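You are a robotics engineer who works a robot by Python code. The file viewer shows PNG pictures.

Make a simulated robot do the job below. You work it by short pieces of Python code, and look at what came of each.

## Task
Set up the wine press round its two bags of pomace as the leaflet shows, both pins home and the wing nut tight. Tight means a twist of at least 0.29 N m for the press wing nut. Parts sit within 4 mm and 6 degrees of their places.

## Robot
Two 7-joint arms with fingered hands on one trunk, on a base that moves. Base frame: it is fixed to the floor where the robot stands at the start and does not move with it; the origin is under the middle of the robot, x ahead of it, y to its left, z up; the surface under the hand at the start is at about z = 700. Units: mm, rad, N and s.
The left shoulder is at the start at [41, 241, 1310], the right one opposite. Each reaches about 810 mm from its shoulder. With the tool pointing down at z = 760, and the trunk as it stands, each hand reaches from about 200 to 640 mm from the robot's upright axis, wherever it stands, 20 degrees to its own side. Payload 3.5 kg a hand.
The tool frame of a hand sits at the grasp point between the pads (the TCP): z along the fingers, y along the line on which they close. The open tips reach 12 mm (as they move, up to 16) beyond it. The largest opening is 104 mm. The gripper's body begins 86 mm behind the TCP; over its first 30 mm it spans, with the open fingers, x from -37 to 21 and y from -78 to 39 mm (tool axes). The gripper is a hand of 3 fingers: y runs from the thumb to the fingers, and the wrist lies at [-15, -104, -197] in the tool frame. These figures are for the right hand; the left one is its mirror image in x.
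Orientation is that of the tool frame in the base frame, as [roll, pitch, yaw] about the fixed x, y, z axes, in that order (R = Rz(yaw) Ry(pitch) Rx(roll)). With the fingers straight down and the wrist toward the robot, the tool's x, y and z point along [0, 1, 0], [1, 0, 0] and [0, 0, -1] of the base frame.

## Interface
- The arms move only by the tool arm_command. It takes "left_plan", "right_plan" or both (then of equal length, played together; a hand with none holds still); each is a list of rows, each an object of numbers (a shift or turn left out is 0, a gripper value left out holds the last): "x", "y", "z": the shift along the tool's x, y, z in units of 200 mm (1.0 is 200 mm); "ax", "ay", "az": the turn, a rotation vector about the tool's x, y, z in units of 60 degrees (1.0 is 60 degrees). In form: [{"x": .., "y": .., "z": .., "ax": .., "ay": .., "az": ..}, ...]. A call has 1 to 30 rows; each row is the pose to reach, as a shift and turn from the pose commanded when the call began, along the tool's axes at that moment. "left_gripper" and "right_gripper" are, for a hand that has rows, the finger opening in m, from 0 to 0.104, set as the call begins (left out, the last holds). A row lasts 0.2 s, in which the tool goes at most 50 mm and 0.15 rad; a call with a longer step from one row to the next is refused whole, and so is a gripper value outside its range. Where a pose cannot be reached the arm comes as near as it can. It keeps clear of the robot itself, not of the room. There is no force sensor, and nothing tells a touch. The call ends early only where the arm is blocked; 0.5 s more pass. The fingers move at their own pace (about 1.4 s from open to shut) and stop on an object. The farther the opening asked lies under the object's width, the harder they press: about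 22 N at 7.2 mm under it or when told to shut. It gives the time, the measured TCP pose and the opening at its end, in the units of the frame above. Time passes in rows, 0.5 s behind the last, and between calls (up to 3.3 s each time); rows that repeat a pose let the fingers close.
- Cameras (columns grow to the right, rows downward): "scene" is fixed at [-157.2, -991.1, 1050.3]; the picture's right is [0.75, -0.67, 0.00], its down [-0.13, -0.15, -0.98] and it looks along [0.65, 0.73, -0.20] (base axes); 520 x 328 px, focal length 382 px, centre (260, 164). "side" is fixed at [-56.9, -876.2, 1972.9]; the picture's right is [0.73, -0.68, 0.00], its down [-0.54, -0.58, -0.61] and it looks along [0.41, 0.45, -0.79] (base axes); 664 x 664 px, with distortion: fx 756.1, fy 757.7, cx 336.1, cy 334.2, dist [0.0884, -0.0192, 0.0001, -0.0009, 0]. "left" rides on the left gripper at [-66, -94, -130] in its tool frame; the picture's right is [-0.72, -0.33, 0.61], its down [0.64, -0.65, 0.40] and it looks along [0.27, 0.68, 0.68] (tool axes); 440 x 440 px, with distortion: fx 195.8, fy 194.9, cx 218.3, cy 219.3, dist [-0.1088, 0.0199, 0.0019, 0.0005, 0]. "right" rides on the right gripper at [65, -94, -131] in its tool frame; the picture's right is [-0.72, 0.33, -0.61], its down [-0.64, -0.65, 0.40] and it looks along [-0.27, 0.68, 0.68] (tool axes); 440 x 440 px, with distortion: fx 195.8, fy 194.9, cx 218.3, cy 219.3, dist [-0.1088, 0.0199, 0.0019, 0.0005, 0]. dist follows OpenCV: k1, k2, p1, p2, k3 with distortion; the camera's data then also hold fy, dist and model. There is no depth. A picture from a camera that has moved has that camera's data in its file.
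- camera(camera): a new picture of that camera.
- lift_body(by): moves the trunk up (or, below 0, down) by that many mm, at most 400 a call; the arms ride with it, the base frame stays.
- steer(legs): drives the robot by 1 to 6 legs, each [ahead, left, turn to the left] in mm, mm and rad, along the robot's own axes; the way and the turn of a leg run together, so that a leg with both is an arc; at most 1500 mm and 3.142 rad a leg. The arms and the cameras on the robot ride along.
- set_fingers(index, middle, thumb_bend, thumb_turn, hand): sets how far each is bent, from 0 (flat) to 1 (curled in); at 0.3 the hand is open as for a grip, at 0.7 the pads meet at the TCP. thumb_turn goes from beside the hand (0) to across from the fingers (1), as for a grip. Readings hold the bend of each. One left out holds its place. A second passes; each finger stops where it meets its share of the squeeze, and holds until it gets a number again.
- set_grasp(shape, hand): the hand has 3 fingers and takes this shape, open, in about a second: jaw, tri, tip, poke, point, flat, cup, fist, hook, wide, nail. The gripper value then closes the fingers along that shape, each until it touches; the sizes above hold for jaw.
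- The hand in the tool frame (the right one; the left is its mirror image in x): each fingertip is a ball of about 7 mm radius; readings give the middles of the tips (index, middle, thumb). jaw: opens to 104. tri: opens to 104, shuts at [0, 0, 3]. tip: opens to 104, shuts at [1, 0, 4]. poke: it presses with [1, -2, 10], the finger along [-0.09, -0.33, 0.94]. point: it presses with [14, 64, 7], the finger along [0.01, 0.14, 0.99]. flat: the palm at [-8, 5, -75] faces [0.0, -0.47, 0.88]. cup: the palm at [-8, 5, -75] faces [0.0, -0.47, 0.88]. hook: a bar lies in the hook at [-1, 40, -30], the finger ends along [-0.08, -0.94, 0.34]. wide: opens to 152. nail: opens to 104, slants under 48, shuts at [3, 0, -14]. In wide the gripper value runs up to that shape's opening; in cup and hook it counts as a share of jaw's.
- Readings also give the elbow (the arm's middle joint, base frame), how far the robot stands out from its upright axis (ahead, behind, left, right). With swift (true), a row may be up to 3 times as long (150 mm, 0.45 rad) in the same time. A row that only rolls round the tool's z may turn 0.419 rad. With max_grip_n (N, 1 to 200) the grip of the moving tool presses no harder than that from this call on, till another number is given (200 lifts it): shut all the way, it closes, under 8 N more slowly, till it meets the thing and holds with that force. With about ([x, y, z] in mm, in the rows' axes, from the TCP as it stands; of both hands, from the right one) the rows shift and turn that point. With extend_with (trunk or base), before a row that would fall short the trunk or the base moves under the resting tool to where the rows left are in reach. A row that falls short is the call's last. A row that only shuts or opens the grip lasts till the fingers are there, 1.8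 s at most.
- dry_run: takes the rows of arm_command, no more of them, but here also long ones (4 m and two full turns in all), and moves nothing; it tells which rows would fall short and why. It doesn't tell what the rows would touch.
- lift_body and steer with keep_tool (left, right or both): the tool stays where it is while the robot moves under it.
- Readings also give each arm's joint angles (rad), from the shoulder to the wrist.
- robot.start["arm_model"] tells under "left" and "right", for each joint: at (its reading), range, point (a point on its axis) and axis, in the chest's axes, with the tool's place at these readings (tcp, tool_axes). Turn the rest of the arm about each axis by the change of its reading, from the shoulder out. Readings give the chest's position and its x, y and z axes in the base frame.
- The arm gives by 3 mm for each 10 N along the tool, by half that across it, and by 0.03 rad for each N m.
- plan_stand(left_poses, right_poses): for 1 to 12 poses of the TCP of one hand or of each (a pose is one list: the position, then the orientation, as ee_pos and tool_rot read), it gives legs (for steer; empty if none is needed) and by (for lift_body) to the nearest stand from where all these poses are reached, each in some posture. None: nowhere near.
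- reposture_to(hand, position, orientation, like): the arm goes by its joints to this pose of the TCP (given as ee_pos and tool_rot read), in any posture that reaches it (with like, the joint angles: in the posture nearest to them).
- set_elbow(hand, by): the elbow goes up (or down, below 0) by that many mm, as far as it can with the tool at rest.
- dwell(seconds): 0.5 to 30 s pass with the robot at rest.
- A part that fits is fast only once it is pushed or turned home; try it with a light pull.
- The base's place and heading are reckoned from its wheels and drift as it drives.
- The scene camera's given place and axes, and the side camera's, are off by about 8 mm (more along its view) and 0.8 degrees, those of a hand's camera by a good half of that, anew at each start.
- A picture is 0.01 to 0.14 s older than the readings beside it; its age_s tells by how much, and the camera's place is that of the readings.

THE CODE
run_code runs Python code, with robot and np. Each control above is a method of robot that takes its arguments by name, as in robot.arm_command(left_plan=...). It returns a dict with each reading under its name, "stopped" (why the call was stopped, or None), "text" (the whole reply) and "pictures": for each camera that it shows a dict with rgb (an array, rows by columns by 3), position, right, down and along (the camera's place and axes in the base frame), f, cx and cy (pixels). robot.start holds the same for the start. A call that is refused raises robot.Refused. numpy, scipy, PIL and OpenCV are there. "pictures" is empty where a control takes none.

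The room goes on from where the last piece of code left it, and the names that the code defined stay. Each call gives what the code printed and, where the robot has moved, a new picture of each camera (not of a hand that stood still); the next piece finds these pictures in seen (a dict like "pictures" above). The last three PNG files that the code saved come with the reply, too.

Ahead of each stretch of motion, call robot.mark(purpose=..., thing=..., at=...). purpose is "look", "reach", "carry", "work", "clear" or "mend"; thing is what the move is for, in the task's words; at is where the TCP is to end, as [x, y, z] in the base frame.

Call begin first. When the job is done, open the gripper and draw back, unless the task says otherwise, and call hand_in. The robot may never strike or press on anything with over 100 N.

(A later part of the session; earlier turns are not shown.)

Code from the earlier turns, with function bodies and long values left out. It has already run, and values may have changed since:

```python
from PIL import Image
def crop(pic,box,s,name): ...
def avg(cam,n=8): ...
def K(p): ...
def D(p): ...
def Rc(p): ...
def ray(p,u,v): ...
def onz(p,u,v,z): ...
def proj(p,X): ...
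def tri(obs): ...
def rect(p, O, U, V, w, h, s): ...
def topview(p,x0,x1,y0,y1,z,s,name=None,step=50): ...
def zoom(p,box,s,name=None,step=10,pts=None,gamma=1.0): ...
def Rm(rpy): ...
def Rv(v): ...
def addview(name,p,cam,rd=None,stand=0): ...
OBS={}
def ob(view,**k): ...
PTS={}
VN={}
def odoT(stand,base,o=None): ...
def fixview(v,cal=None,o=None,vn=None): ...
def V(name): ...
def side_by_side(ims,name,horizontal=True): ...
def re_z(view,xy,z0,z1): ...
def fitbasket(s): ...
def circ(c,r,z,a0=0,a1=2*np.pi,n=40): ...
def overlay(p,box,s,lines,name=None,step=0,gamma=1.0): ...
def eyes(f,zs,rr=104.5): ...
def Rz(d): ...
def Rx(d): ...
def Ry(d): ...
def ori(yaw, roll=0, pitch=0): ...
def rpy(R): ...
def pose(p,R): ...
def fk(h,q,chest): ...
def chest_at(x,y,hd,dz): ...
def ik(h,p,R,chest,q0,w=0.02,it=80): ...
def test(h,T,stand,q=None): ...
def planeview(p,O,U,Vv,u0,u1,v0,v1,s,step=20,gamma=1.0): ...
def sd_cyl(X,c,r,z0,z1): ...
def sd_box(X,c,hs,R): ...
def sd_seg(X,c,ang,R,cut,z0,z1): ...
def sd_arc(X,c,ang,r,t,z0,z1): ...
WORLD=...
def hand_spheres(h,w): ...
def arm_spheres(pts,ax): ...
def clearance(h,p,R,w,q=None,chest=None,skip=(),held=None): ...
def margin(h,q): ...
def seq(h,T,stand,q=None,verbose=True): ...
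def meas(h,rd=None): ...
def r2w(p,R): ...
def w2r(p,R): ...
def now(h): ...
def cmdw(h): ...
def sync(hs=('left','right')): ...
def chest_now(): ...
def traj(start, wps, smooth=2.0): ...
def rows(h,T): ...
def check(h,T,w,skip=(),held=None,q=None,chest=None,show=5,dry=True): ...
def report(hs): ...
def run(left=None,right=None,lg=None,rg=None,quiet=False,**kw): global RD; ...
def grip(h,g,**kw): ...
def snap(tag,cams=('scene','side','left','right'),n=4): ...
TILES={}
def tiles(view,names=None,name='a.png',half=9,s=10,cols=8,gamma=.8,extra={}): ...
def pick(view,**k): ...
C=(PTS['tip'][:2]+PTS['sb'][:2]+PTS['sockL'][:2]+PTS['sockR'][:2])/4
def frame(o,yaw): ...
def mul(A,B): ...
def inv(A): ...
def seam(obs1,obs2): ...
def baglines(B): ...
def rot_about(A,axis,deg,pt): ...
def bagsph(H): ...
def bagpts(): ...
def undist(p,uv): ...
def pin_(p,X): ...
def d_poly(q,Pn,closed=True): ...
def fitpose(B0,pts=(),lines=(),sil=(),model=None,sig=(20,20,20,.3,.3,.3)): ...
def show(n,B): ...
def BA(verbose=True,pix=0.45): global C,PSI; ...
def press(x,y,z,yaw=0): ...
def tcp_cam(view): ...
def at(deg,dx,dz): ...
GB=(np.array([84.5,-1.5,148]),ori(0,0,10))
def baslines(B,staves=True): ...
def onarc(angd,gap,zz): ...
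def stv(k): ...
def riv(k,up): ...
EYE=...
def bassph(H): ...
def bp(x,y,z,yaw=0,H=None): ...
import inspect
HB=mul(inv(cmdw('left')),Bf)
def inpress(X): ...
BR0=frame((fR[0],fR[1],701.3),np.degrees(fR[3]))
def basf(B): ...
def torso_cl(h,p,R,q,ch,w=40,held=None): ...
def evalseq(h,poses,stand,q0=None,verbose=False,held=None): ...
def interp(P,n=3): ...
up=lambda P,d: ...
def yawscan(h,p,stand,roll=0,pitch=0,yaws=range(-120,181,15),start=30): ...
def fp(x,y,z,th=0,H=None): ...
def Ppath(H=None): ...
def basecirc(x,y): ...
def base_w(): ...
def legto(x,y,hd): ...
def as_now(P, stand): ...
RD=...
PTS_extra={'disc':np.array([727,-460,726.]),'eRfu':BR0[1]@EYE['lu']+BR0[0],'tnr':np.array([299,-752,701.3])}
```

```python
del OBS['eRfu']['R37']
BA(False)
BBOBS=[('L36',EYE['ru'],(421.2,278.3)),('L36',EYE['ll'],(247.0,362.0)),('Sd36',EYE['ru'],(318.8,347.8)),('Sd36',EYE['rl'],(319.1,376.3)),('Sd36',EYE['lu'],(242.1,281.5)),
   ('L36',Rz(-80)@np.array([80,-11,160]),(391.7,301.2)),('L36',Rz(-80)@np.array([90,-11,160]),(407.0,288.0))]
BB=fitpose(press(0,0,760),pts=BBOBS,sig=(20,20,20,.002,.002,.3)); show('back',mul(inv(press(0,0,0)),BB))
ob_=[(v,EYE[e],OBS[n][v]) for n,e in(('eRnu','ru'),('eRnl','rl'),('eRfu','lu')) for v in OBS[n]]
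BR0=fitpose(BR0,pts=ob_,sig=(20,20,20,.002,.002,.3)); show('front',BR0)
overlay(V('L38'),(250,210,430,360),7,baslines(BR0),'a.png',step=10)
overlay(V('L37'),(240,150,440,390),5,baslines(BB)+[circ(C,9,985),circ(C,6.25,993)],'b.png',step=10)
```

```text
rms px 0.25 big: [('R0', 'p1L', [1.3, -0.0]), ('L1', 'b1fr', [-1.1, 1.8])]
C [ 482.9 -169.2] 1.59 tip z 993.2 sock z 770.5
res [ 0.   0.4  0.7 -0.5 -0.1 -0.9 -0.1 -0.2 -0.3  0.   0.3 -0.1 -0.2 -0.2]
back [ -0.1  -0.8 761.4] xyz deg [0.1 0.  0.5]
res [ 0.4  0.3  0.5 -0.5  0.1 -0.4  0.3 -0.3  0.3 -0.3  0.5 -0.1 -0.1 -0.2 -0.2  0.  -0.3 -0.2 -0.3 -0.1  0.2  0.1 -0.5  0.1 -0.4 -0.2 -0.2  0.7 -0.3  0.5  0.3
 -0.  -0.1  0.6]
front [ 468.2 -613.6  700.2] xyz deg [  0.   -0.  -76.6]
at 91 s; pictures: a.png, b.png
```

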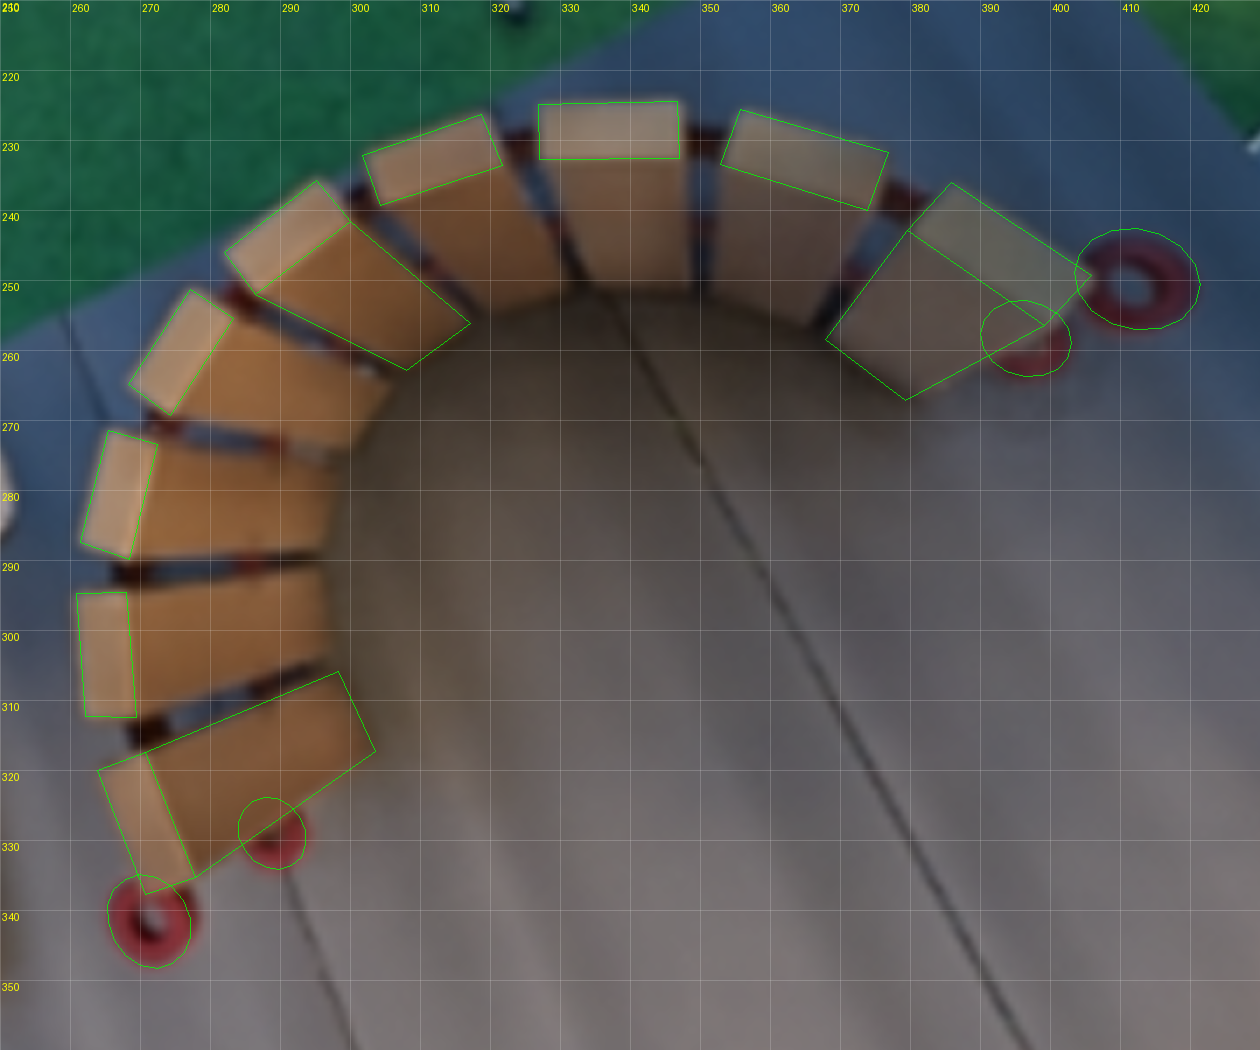

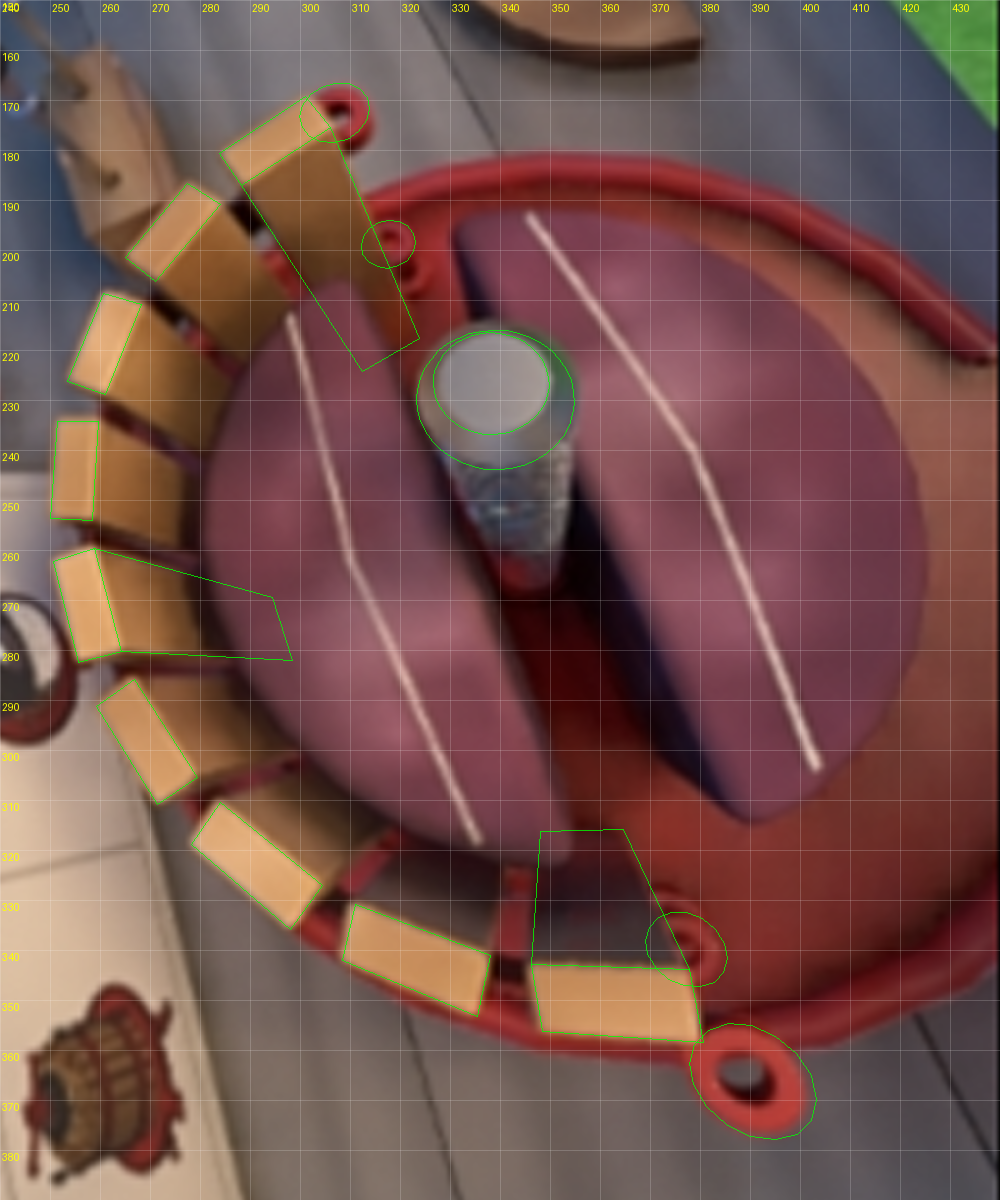

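```python
show('old in-hand vs nominal',mul(GB,HB))
BR0=(np.array([BR0[0][0],BR0[0][1],700.8]),BR0[1]); WORLD['basR']=basf(BR0); WORLD['basB']=basf(BB)
sync(['left']); pk=mul(BR0,GB); print(pk[0])
T=traj(cmdw('left'),[(pk[0]+[0,0,45],pk[1],34),(pk[0],pk[1],16)],smooth=1.5)
check('left',T,31,dry=False)
robot.mark(purpose='reach',thing='front basket half',at=pk[0].round(0).tolist())
run(left=T)
snap('39',('left','side','scene'))
overlay(V('L39'),(160,200,440,440),4.5,baslines(BR0),'a.png',step=0)
```

```text
old in-hand vs nominal [ 0.7 -7.8 -4.8] xyz deg [-4.8 -1.2 -1.1]
[ 486.2   -696.137  848.824]
left 7 rows; ik err 0.0 margin 0.41 q [ 1.04  0.01 -1.44  0.93  1.04 -0.85 -0.04] [('fingers-basR', 7, 6), ('hand-basR', 57, 6), ('fingers-table', 134, 6), ('arm-basR', 162, 6), ('arm-spindle', 199, 2)]
left at [ 484.8 -695.8  850.2] off cmd [-1.4  0.4  1.4] rot deg [0.01 0.03 0.17] grip 30.6 q [ 1.07  0.02 -1.5   0.95  1.07 -0.83 -0.  ] elbow [392.9, -368.2, 1150.9]
t 92.8 chest [57.8, -476.8, 1311.3] [34.4, -469.6, -0.353]
at 93 s; pictures: scene, left, side, a.png
```

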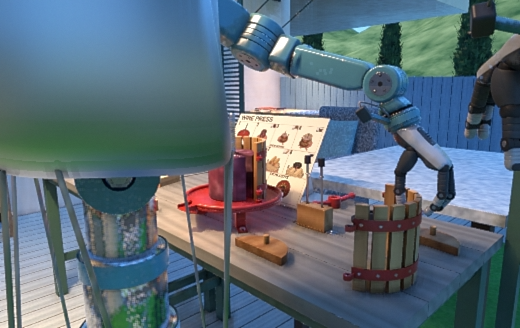

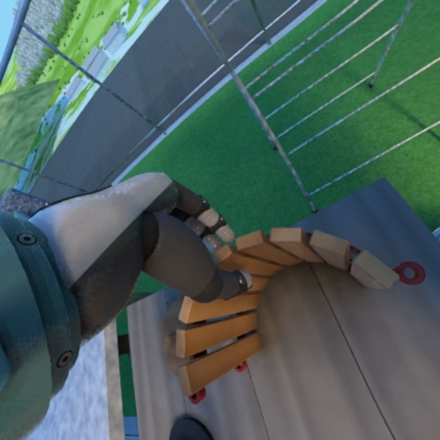

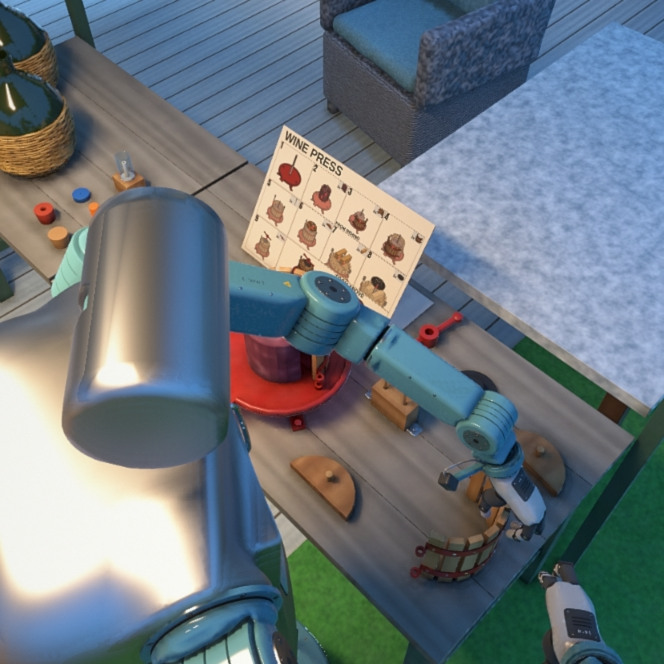

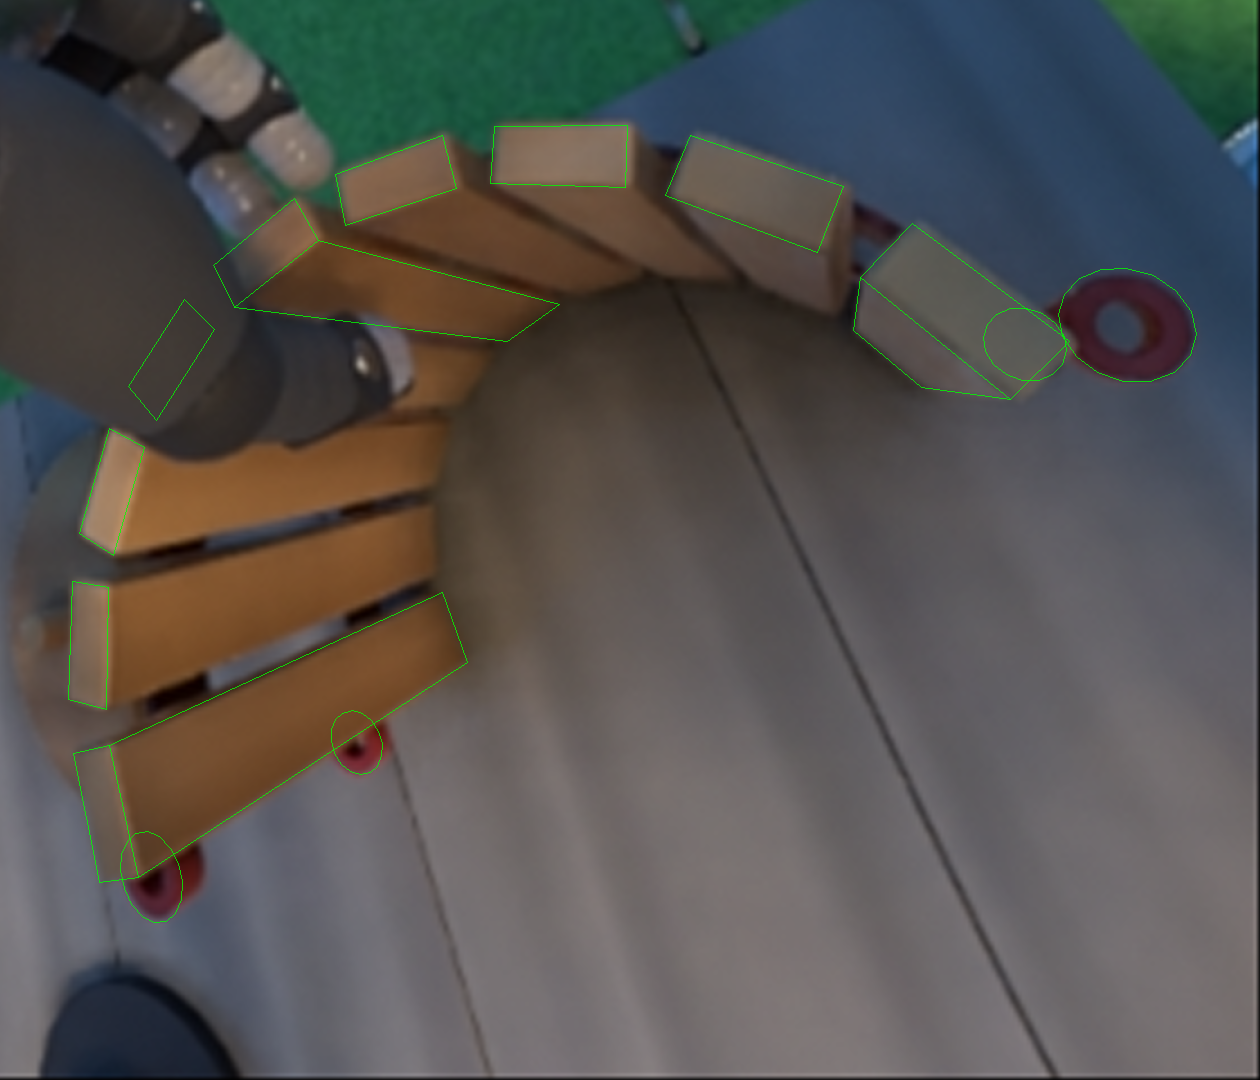

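```python
v=V('L39'); Tc=tcp_cam('L39'); 
tips=np.array(RD['left_fingertips']); print(tips)
tw=tips@Tc[1].T+Tc[0]
print('tips in basket frame',((tw-BR0[0])@BR0[1]).round(1).tolist())
def ball(c,r,v):
    d=c-v['position']; d/=np.linalg.norm(d); a=np.cross(d,[0,0,1.]);a/=np.linalg.norm(a);b=np.cross(d,a); t=np.linspace(0,2*np.pi,33)
    return c+r*(np.outer(np.cos(t),a)+np.outer(np.sin(t),b))
overlay(v,(185,205,275,310),10,baslines(BR0)+[(ball(c,7,v),(255,255,0,200)) for c in tw],'a.png',step=0,gamma=.7)
overlay(V('Sd39'),(470,470,550,560),10,baslines(BR0)+[(ball(c,7,V('Sd39')),(255,255,0,200)) for c in tw],'b.png',step=0,gamma=.7)
overlay(V('S39'),(380,170,460,225),12,baslines(BR0)+[(ball(c,7,V('S39')),(255,255,0,200)) for c in tw],'c.png',step=0,gamma=.7)
```

```text
[[ -5.8  23.    4.2]
 [ 11.2  22.4   4.5]
 [  0.2 -24.1   3.2]]
tips in basket frame [[105.5, -9.6, 142.7], [104.8, 7.4, 142.5], [59.2, -3.7, 151.9]]
at 93 s; pictures: a.png, b.png, c.png
```

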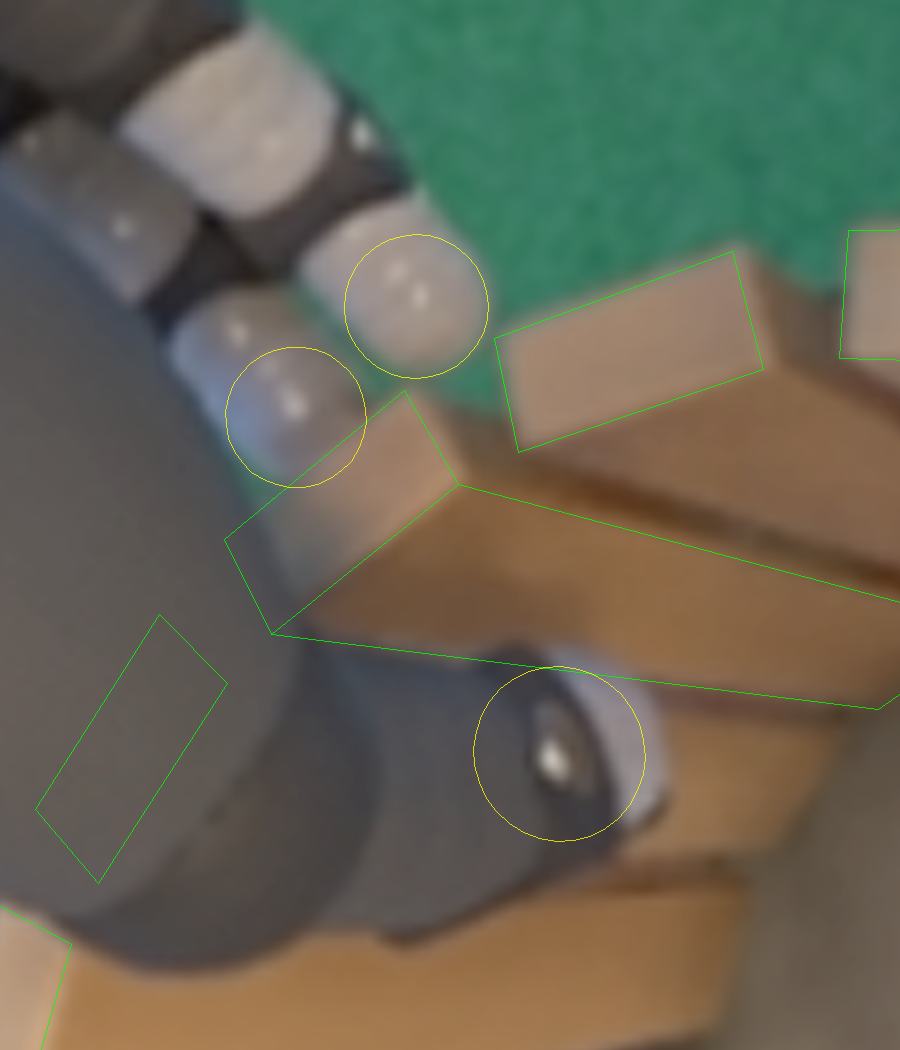

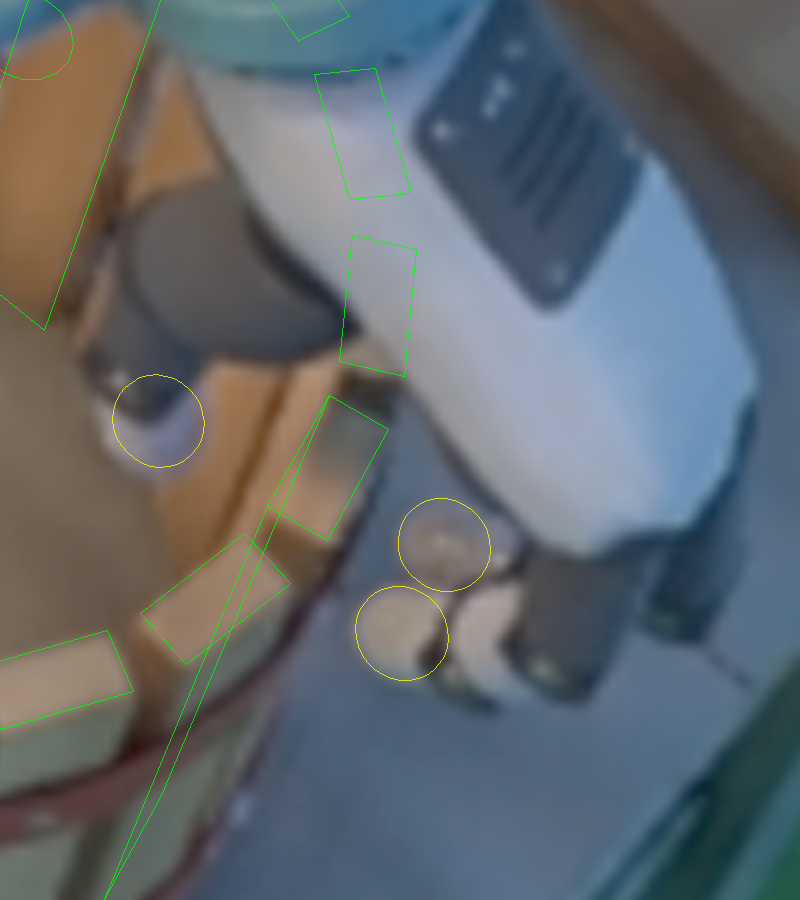

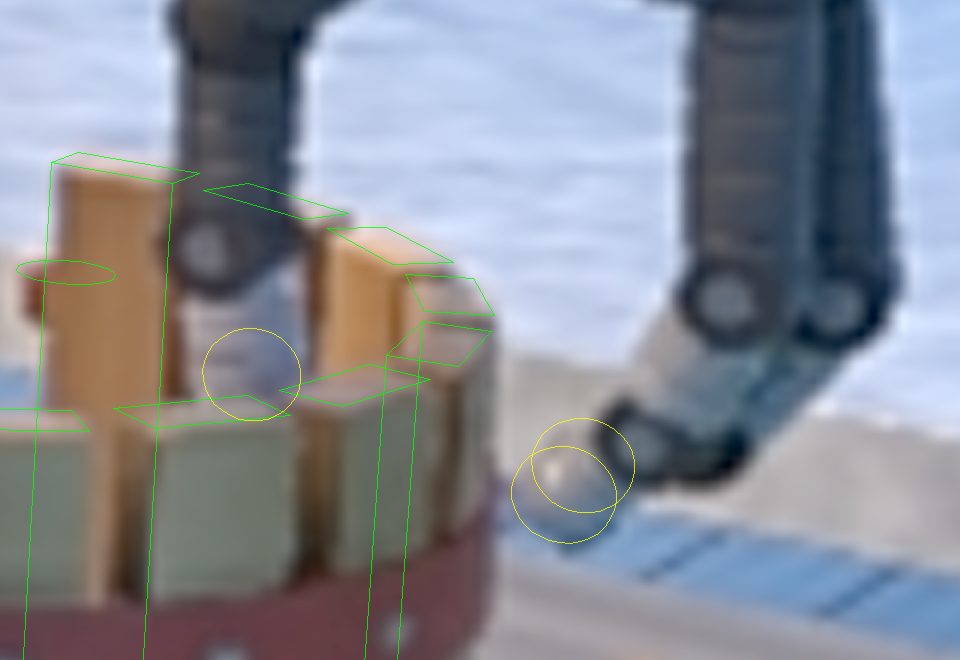

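```python
p,R=cmdw('left'); p=p+BR0[1]@np.array([1.5,1.8,-0.8])
run(left=[(p,R)])
if not RD['stopped']:
    grip('left',0)
    snap('40',('left',))
    T=traj(cmdw('left'),[(p+[0,0,15],R,10),(p+[-8,12,80],R,24)],smooth=1.5)
    robot.mark(purpose='carry',thing='front basket half',at=T[-1][0].round(0).tolist())
    run(left=T)
    snap('41',('left','side','scene','right'))
    HF=mul(inv(tcp_cam('L40')),BR0)
    side_by_side([overlay(V('L40'),(160,200,440,440),3.2,baslines(BR0)),overlay(V('L41'),(160,200,440,440),3.2,baslines(mul(tcp_cam('L41'),HF)))],'a.png')
    print(RD['left_fingertips'])
```

```text
left at [ 486.  -697.4  848.6] off cmd [-2.3 -0.2  0.6] rot deg [ 0.1  -0.07  0.28] grip 30.6 q [ 1.07  0.01 -1.49  0.92  1.08 -0.82 -0.02] elbow [393.0, -370.1, 1148.8]
t 93.4 chest [57.8, -476.9, 1311.3] [34.4, -469.6, -0.353]
left at [ 486.  -697.6  848.1] off cmd [-2.3 -0.4  0.1] rot deg [ 0.04 -0.08  0.11] grip 7.5 q [ 1.07  0.01 -1.49  0.92  1.08 -0.82 -0.02] elbow [389.0, -371.0, 1149.1]
t 94.8 chest [58.0, -477.0, 1311.3] [34.4, -469.6, -0.353]
left at [ 480.3 -685.1  929.6] off cmd [-0.   0.   1.6] rot deg [-0.11 -0.18  0.28] grip 6.6 q [ 1.19  0.16 -1.48  1.28  1.07 -0.99  0.17] elbow [426.1, -334.3, 1182.4]
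t 96.4 chest [58.1, -477.0, 1311.4] [34.4, -469.6, -0.353]
[[-8.0, 10.0, 3.1], [10.5, 11.0, 4.0], [-0.3, -10.9, 3.2]]
at 96 s; pictures: scene, left, side, a.png
```

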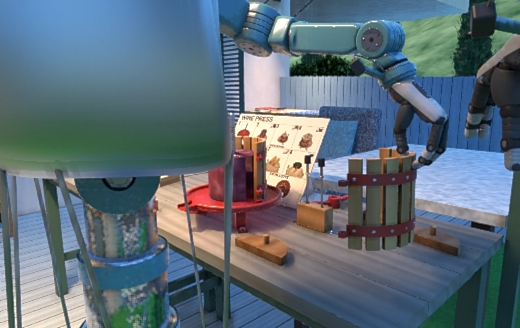

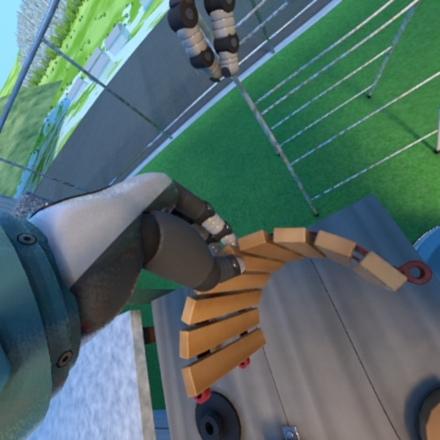

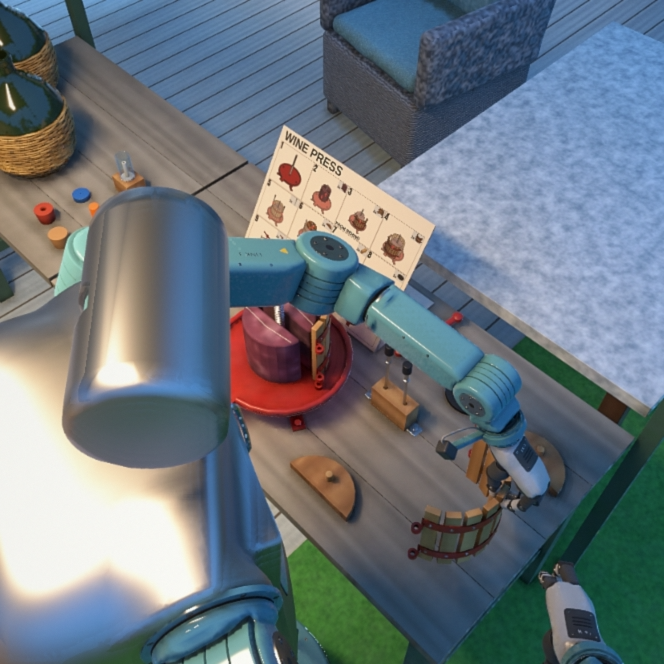

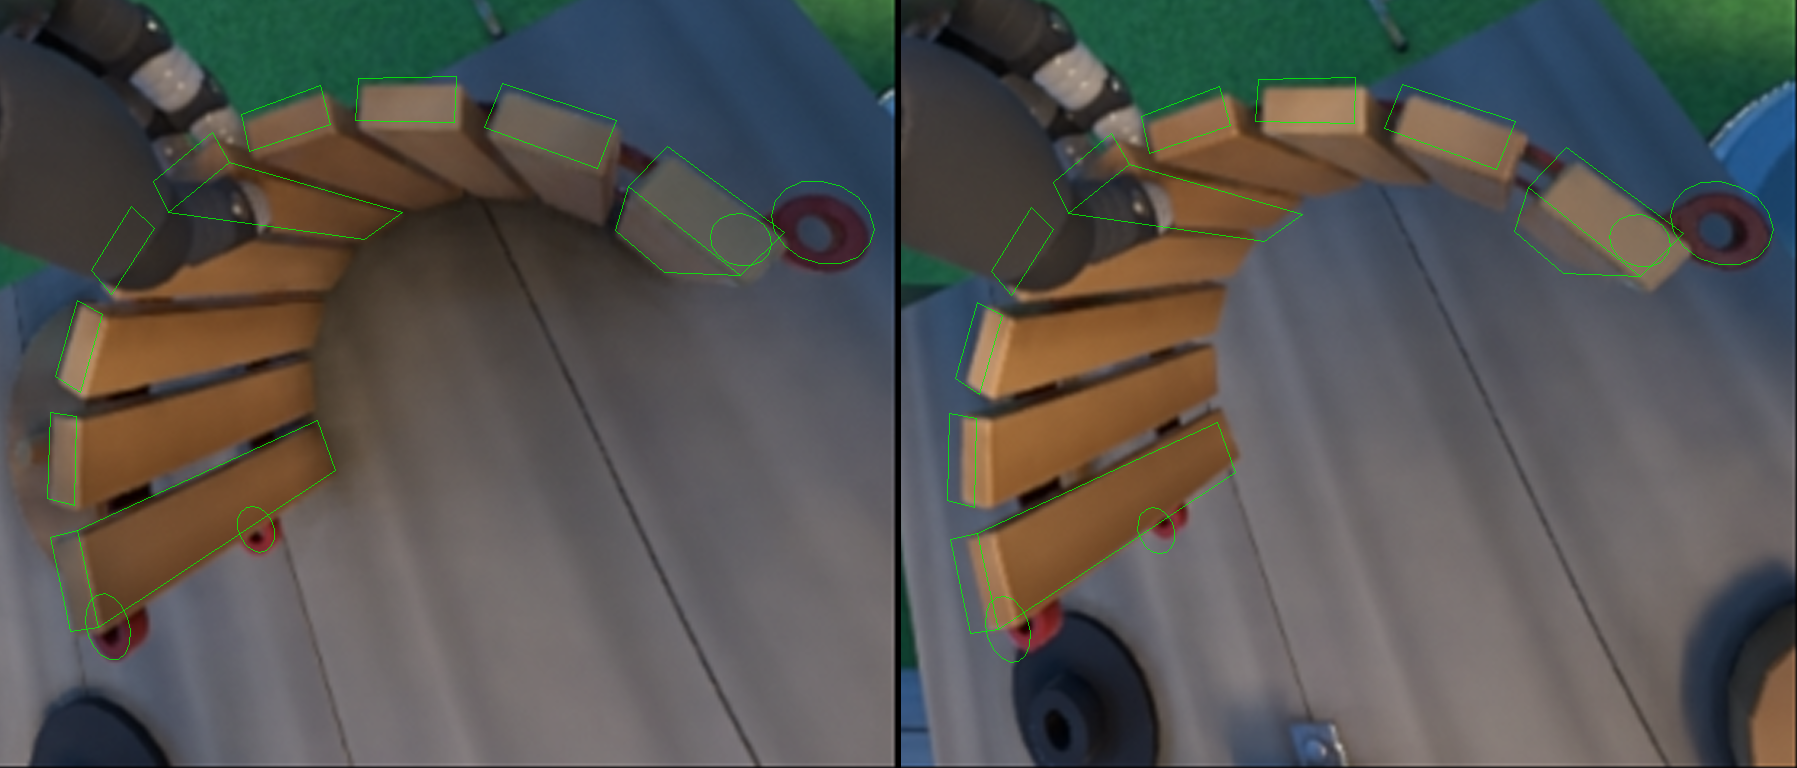

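```python
def sc(k,r,t,z=160): return Rz((k-4)*20)@np.array([r,t,z],float)
FEAT={'ru':EYE['ru'],'rl':EYE['rl'],'lu':EYE['lu'],'ll':EYE['ll'],'s0a':sc(0,80,-11),'s0b':sc(0,90,-11),'s0c':sc(0,90,11),'s2a':sc(2,80,11),'s2b':sc(2,90,11),'s8a':sc(8,90,11),'s8b':sc(8,90,-11),'s8c':sc(8,80,11,0),'s8d':sc(8,80,-11,0),'s6a':sc(6,90,-11),'s6b':sc(6,80,11,0)}
def btiles(view,B,names,name,**k): tiles(view,names,name,extra={n:B[1]@FEAT[n]+B[0] for n in names},**k)
def tp(view,**k):
    out=[]
    for n,(x,y) in k.items():
        u0,v0,x0,y0,s=TILES[view][n]; out.append((view,FEAT[n],(u0+(x-x0)/s,v0+(y-y0)/s)))
    return out
B=mul(tcp_cam('L41'),HF)
btiles('L41',B,['ru','lu','ll','s0a','s0b','s0c','s2a','s2b','s8a','s8b','s8c','s8d'],'a.png',half=14,s=7,cols=6)
btiles('Sd41',B,['ru','rl','s0a','s0b'],'b.png',half=14,s=7,cols=6)
btiles('S41',B,['ru','rl','s0b'],'c.png',half=14,s=7,cols=6)
```

```text
at 96 s; pictures: a.png, b.png, c.png
```

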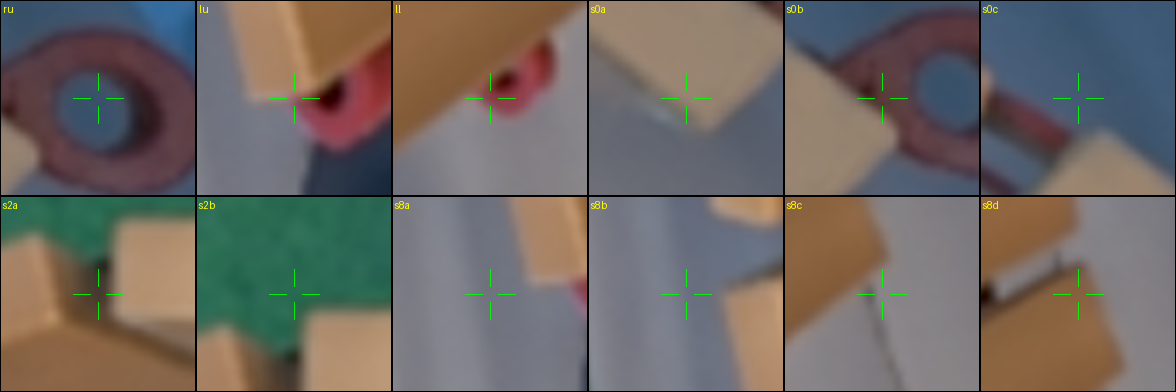

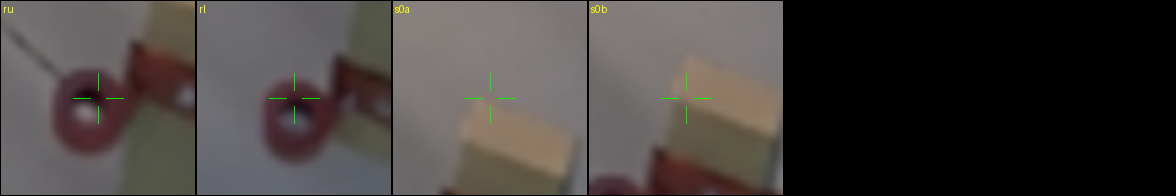

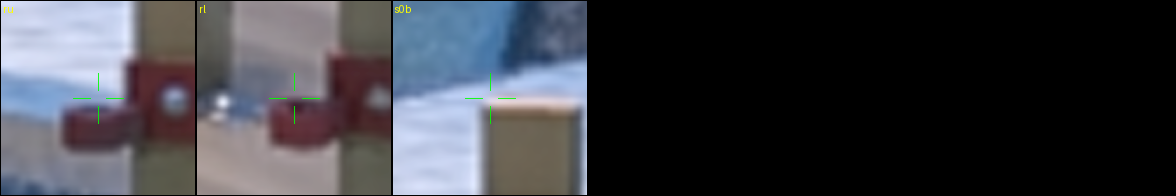

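```python
o=tp('L41',ru=(108,112),lu=(328,95),ll=(503,80),s0a=(706,137),s0b=(901,139),s0c=(1103,128),s2a=(113,318),s2b=(305,311),s8a=(528,285),s8b=(723,291),s8c=(890,256),s8d=(1087,261))+tp('Sd41',ru=(90,104),rl=(296,112))
Bf=fitpose(B,pts=o); show('now',Bf)
HF=mul(inv(tcp_cam('L41')),Bf); show('vs nominal',mul(GB,HF)); show('basket local',mul(inv(frame(Bf[0],-76.6)),Bf))
print('stave top in tool',(HF[1]@stv(4)+HF[0]).round(1))
held=bassph(HF)
W=Ppath(HF)
T=traj(cmdw('left'),[(W[0][0],W[0][1],36,.11),(W[1][0],W[1][1],36,.11),(W[2][0],W[2][1],32,.11),(W[3][0],W[3][1],26,.11),(W[4][0],W[4][1],20,.10),(W[5][0],W[5][1],12,.07)],smooth=2)
check('left',T,8,skip=('basR',),held=held,show=8)
```

```text
res [ 0.1  0.2 -0.2 -1.5  0.4 -1.6 -0.2 -0.5  0.1 -0.5 -0.4  0.4  0.2 -0.3  0.7  0.5 -0.   0.9 -0.6  1.1  0.2  0.8 -0.   0.5 -0.1 -0.7 -0.   0.2]
now [ 460.5 -606.9  776.8] xyz deg [ -1.   -2.4 -76.8]
vs nominal [ 4.4 -4.  -3.5] xyz deg [-1.2 -2.2 -0.4]
basket local [0. 0. 0.] xyz deg [-1.  -2.4 -0.2]
stave top in tool [  0.3  -3.3 -11.2]
left 22 rows; ik err 0.0 margin 0.23 q [ 0.78  1.59 -1.38  2.2   1.58 -1.25 -2.21] [('held-basB', 10, 15), ('held-rim', 13, 19), ('held-bagF', 22, 21), ('held-tray', 25, 21), ('held-pin2', 27, 6), ('held-bagB', 38, 16), ('held-pin1', 40, 8), ('held-pl1', 51, 8)]
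dry: every row is in reach
left fingertips at the last pose, as now bent (base frame): [[348.0, -160.0, 928.0], [348.0, -178.0, 928.0], [368.0, -165.0, 933.0]]
at 96 s; pictures: scene, side
```

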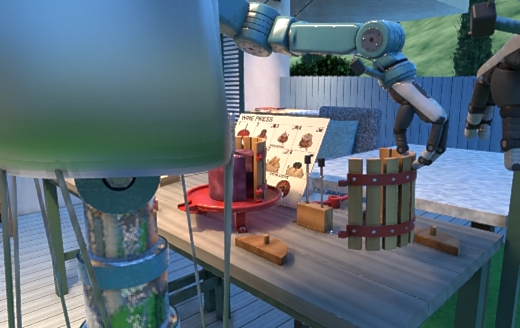

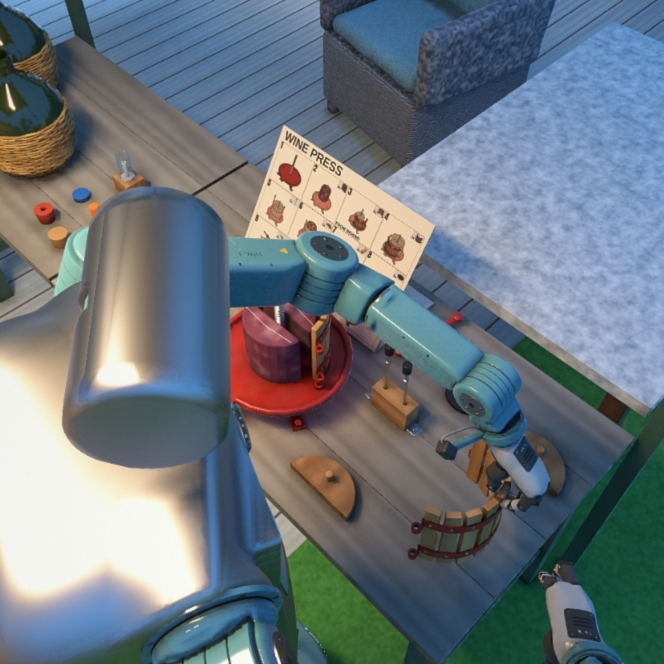

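```python
W=[fp(*a) for a in[(-52,-330,800,85),(-67,-180,800,72),(-72,-90,798,50),(-72,-35,796,26),(-60,-8,793,8),(-42,0,788,0)]]
T=traj(cmdw('left'),[(W[0][0],W[0][1],34,.10),(W[1][0],W[1][1],34,.10),(W[2][0],W[2][1],30,.10),(W[3][0],W[3][1],24,.10),(W[4][0],W[4][1],20,.09),(W[5][0],W[5][1],12,.06)],smooth=2)
check('left',T,8,skip=('basR',),held=held,show=5,dry=False)
robot.mark(purpose='carry',thing='front basket half',at=T[-1][0].round(0).tolist())
run(left=T)
```

```text
left 24 rows; ik err 0.0 margin 0.17 q [ 0.76  1.61 -1.36  2.22  1.58 -1.25 -2.2 ] [('held-rim', 16, 23), ('held-basB', 19, 16), ('held-bagF', 24, 23), ('held-tray', 29, 23), ('held-pin2', 36, 7)]
left at [ 355.  -172.7  937.6] off cmd [-0.1  0.   1.3] rot deg [ 0.03 -0.02 -0.31] grip 6.5 q [ 1.04  1.61 -1.64  2.23  1.57 -1.26 -2.2 ] elbow [275.6, 22.9, 1301.1]
t 101.6 chest [57.7, -476.3, 1312.0] [34.4, -469.6, -0.353]
at 102 s; pictures: scene, left, side
```

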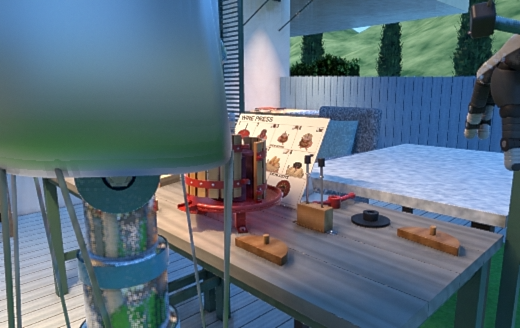

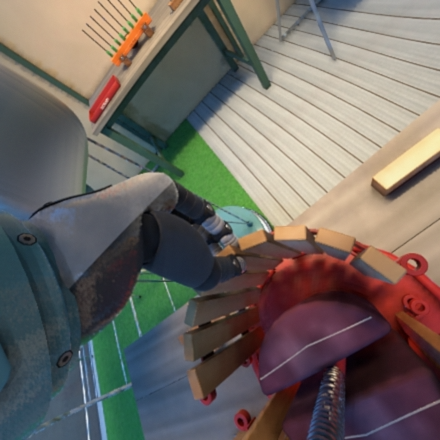

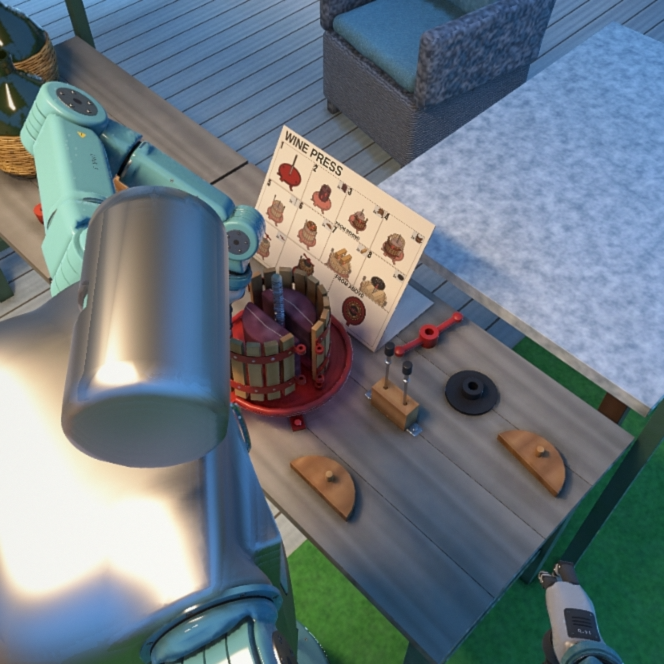

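```python
snap('42',('left','side','scene'))
B=mul(tcp_cam('L42'),HF)
overlay(V('L42'),(170,200,440,440),5,baslines(B)+[(l,(255,255,0,200)) for l in baslines(BB)]+[(circ(PTS['sockL'][:2],8,770.4),(0,255,255,200))],'a.png',gamma=.7)
overlay(V('Sd42'),(225,255,345,410),7.5,baslines(B)+[(l,(255,255,0,200)) for l in baslines(BB)],'b.png',gamma=.7)
overlay(V('S42'),(175,125,285,220),11,baslines(B)[-4:]+[(l,(255,255,0,200)) for l in baslines(BB)[-4:]],'c.png',gamma=.7)
```

```text
at 102 s; pictures: a.png, b.png, c.png
```

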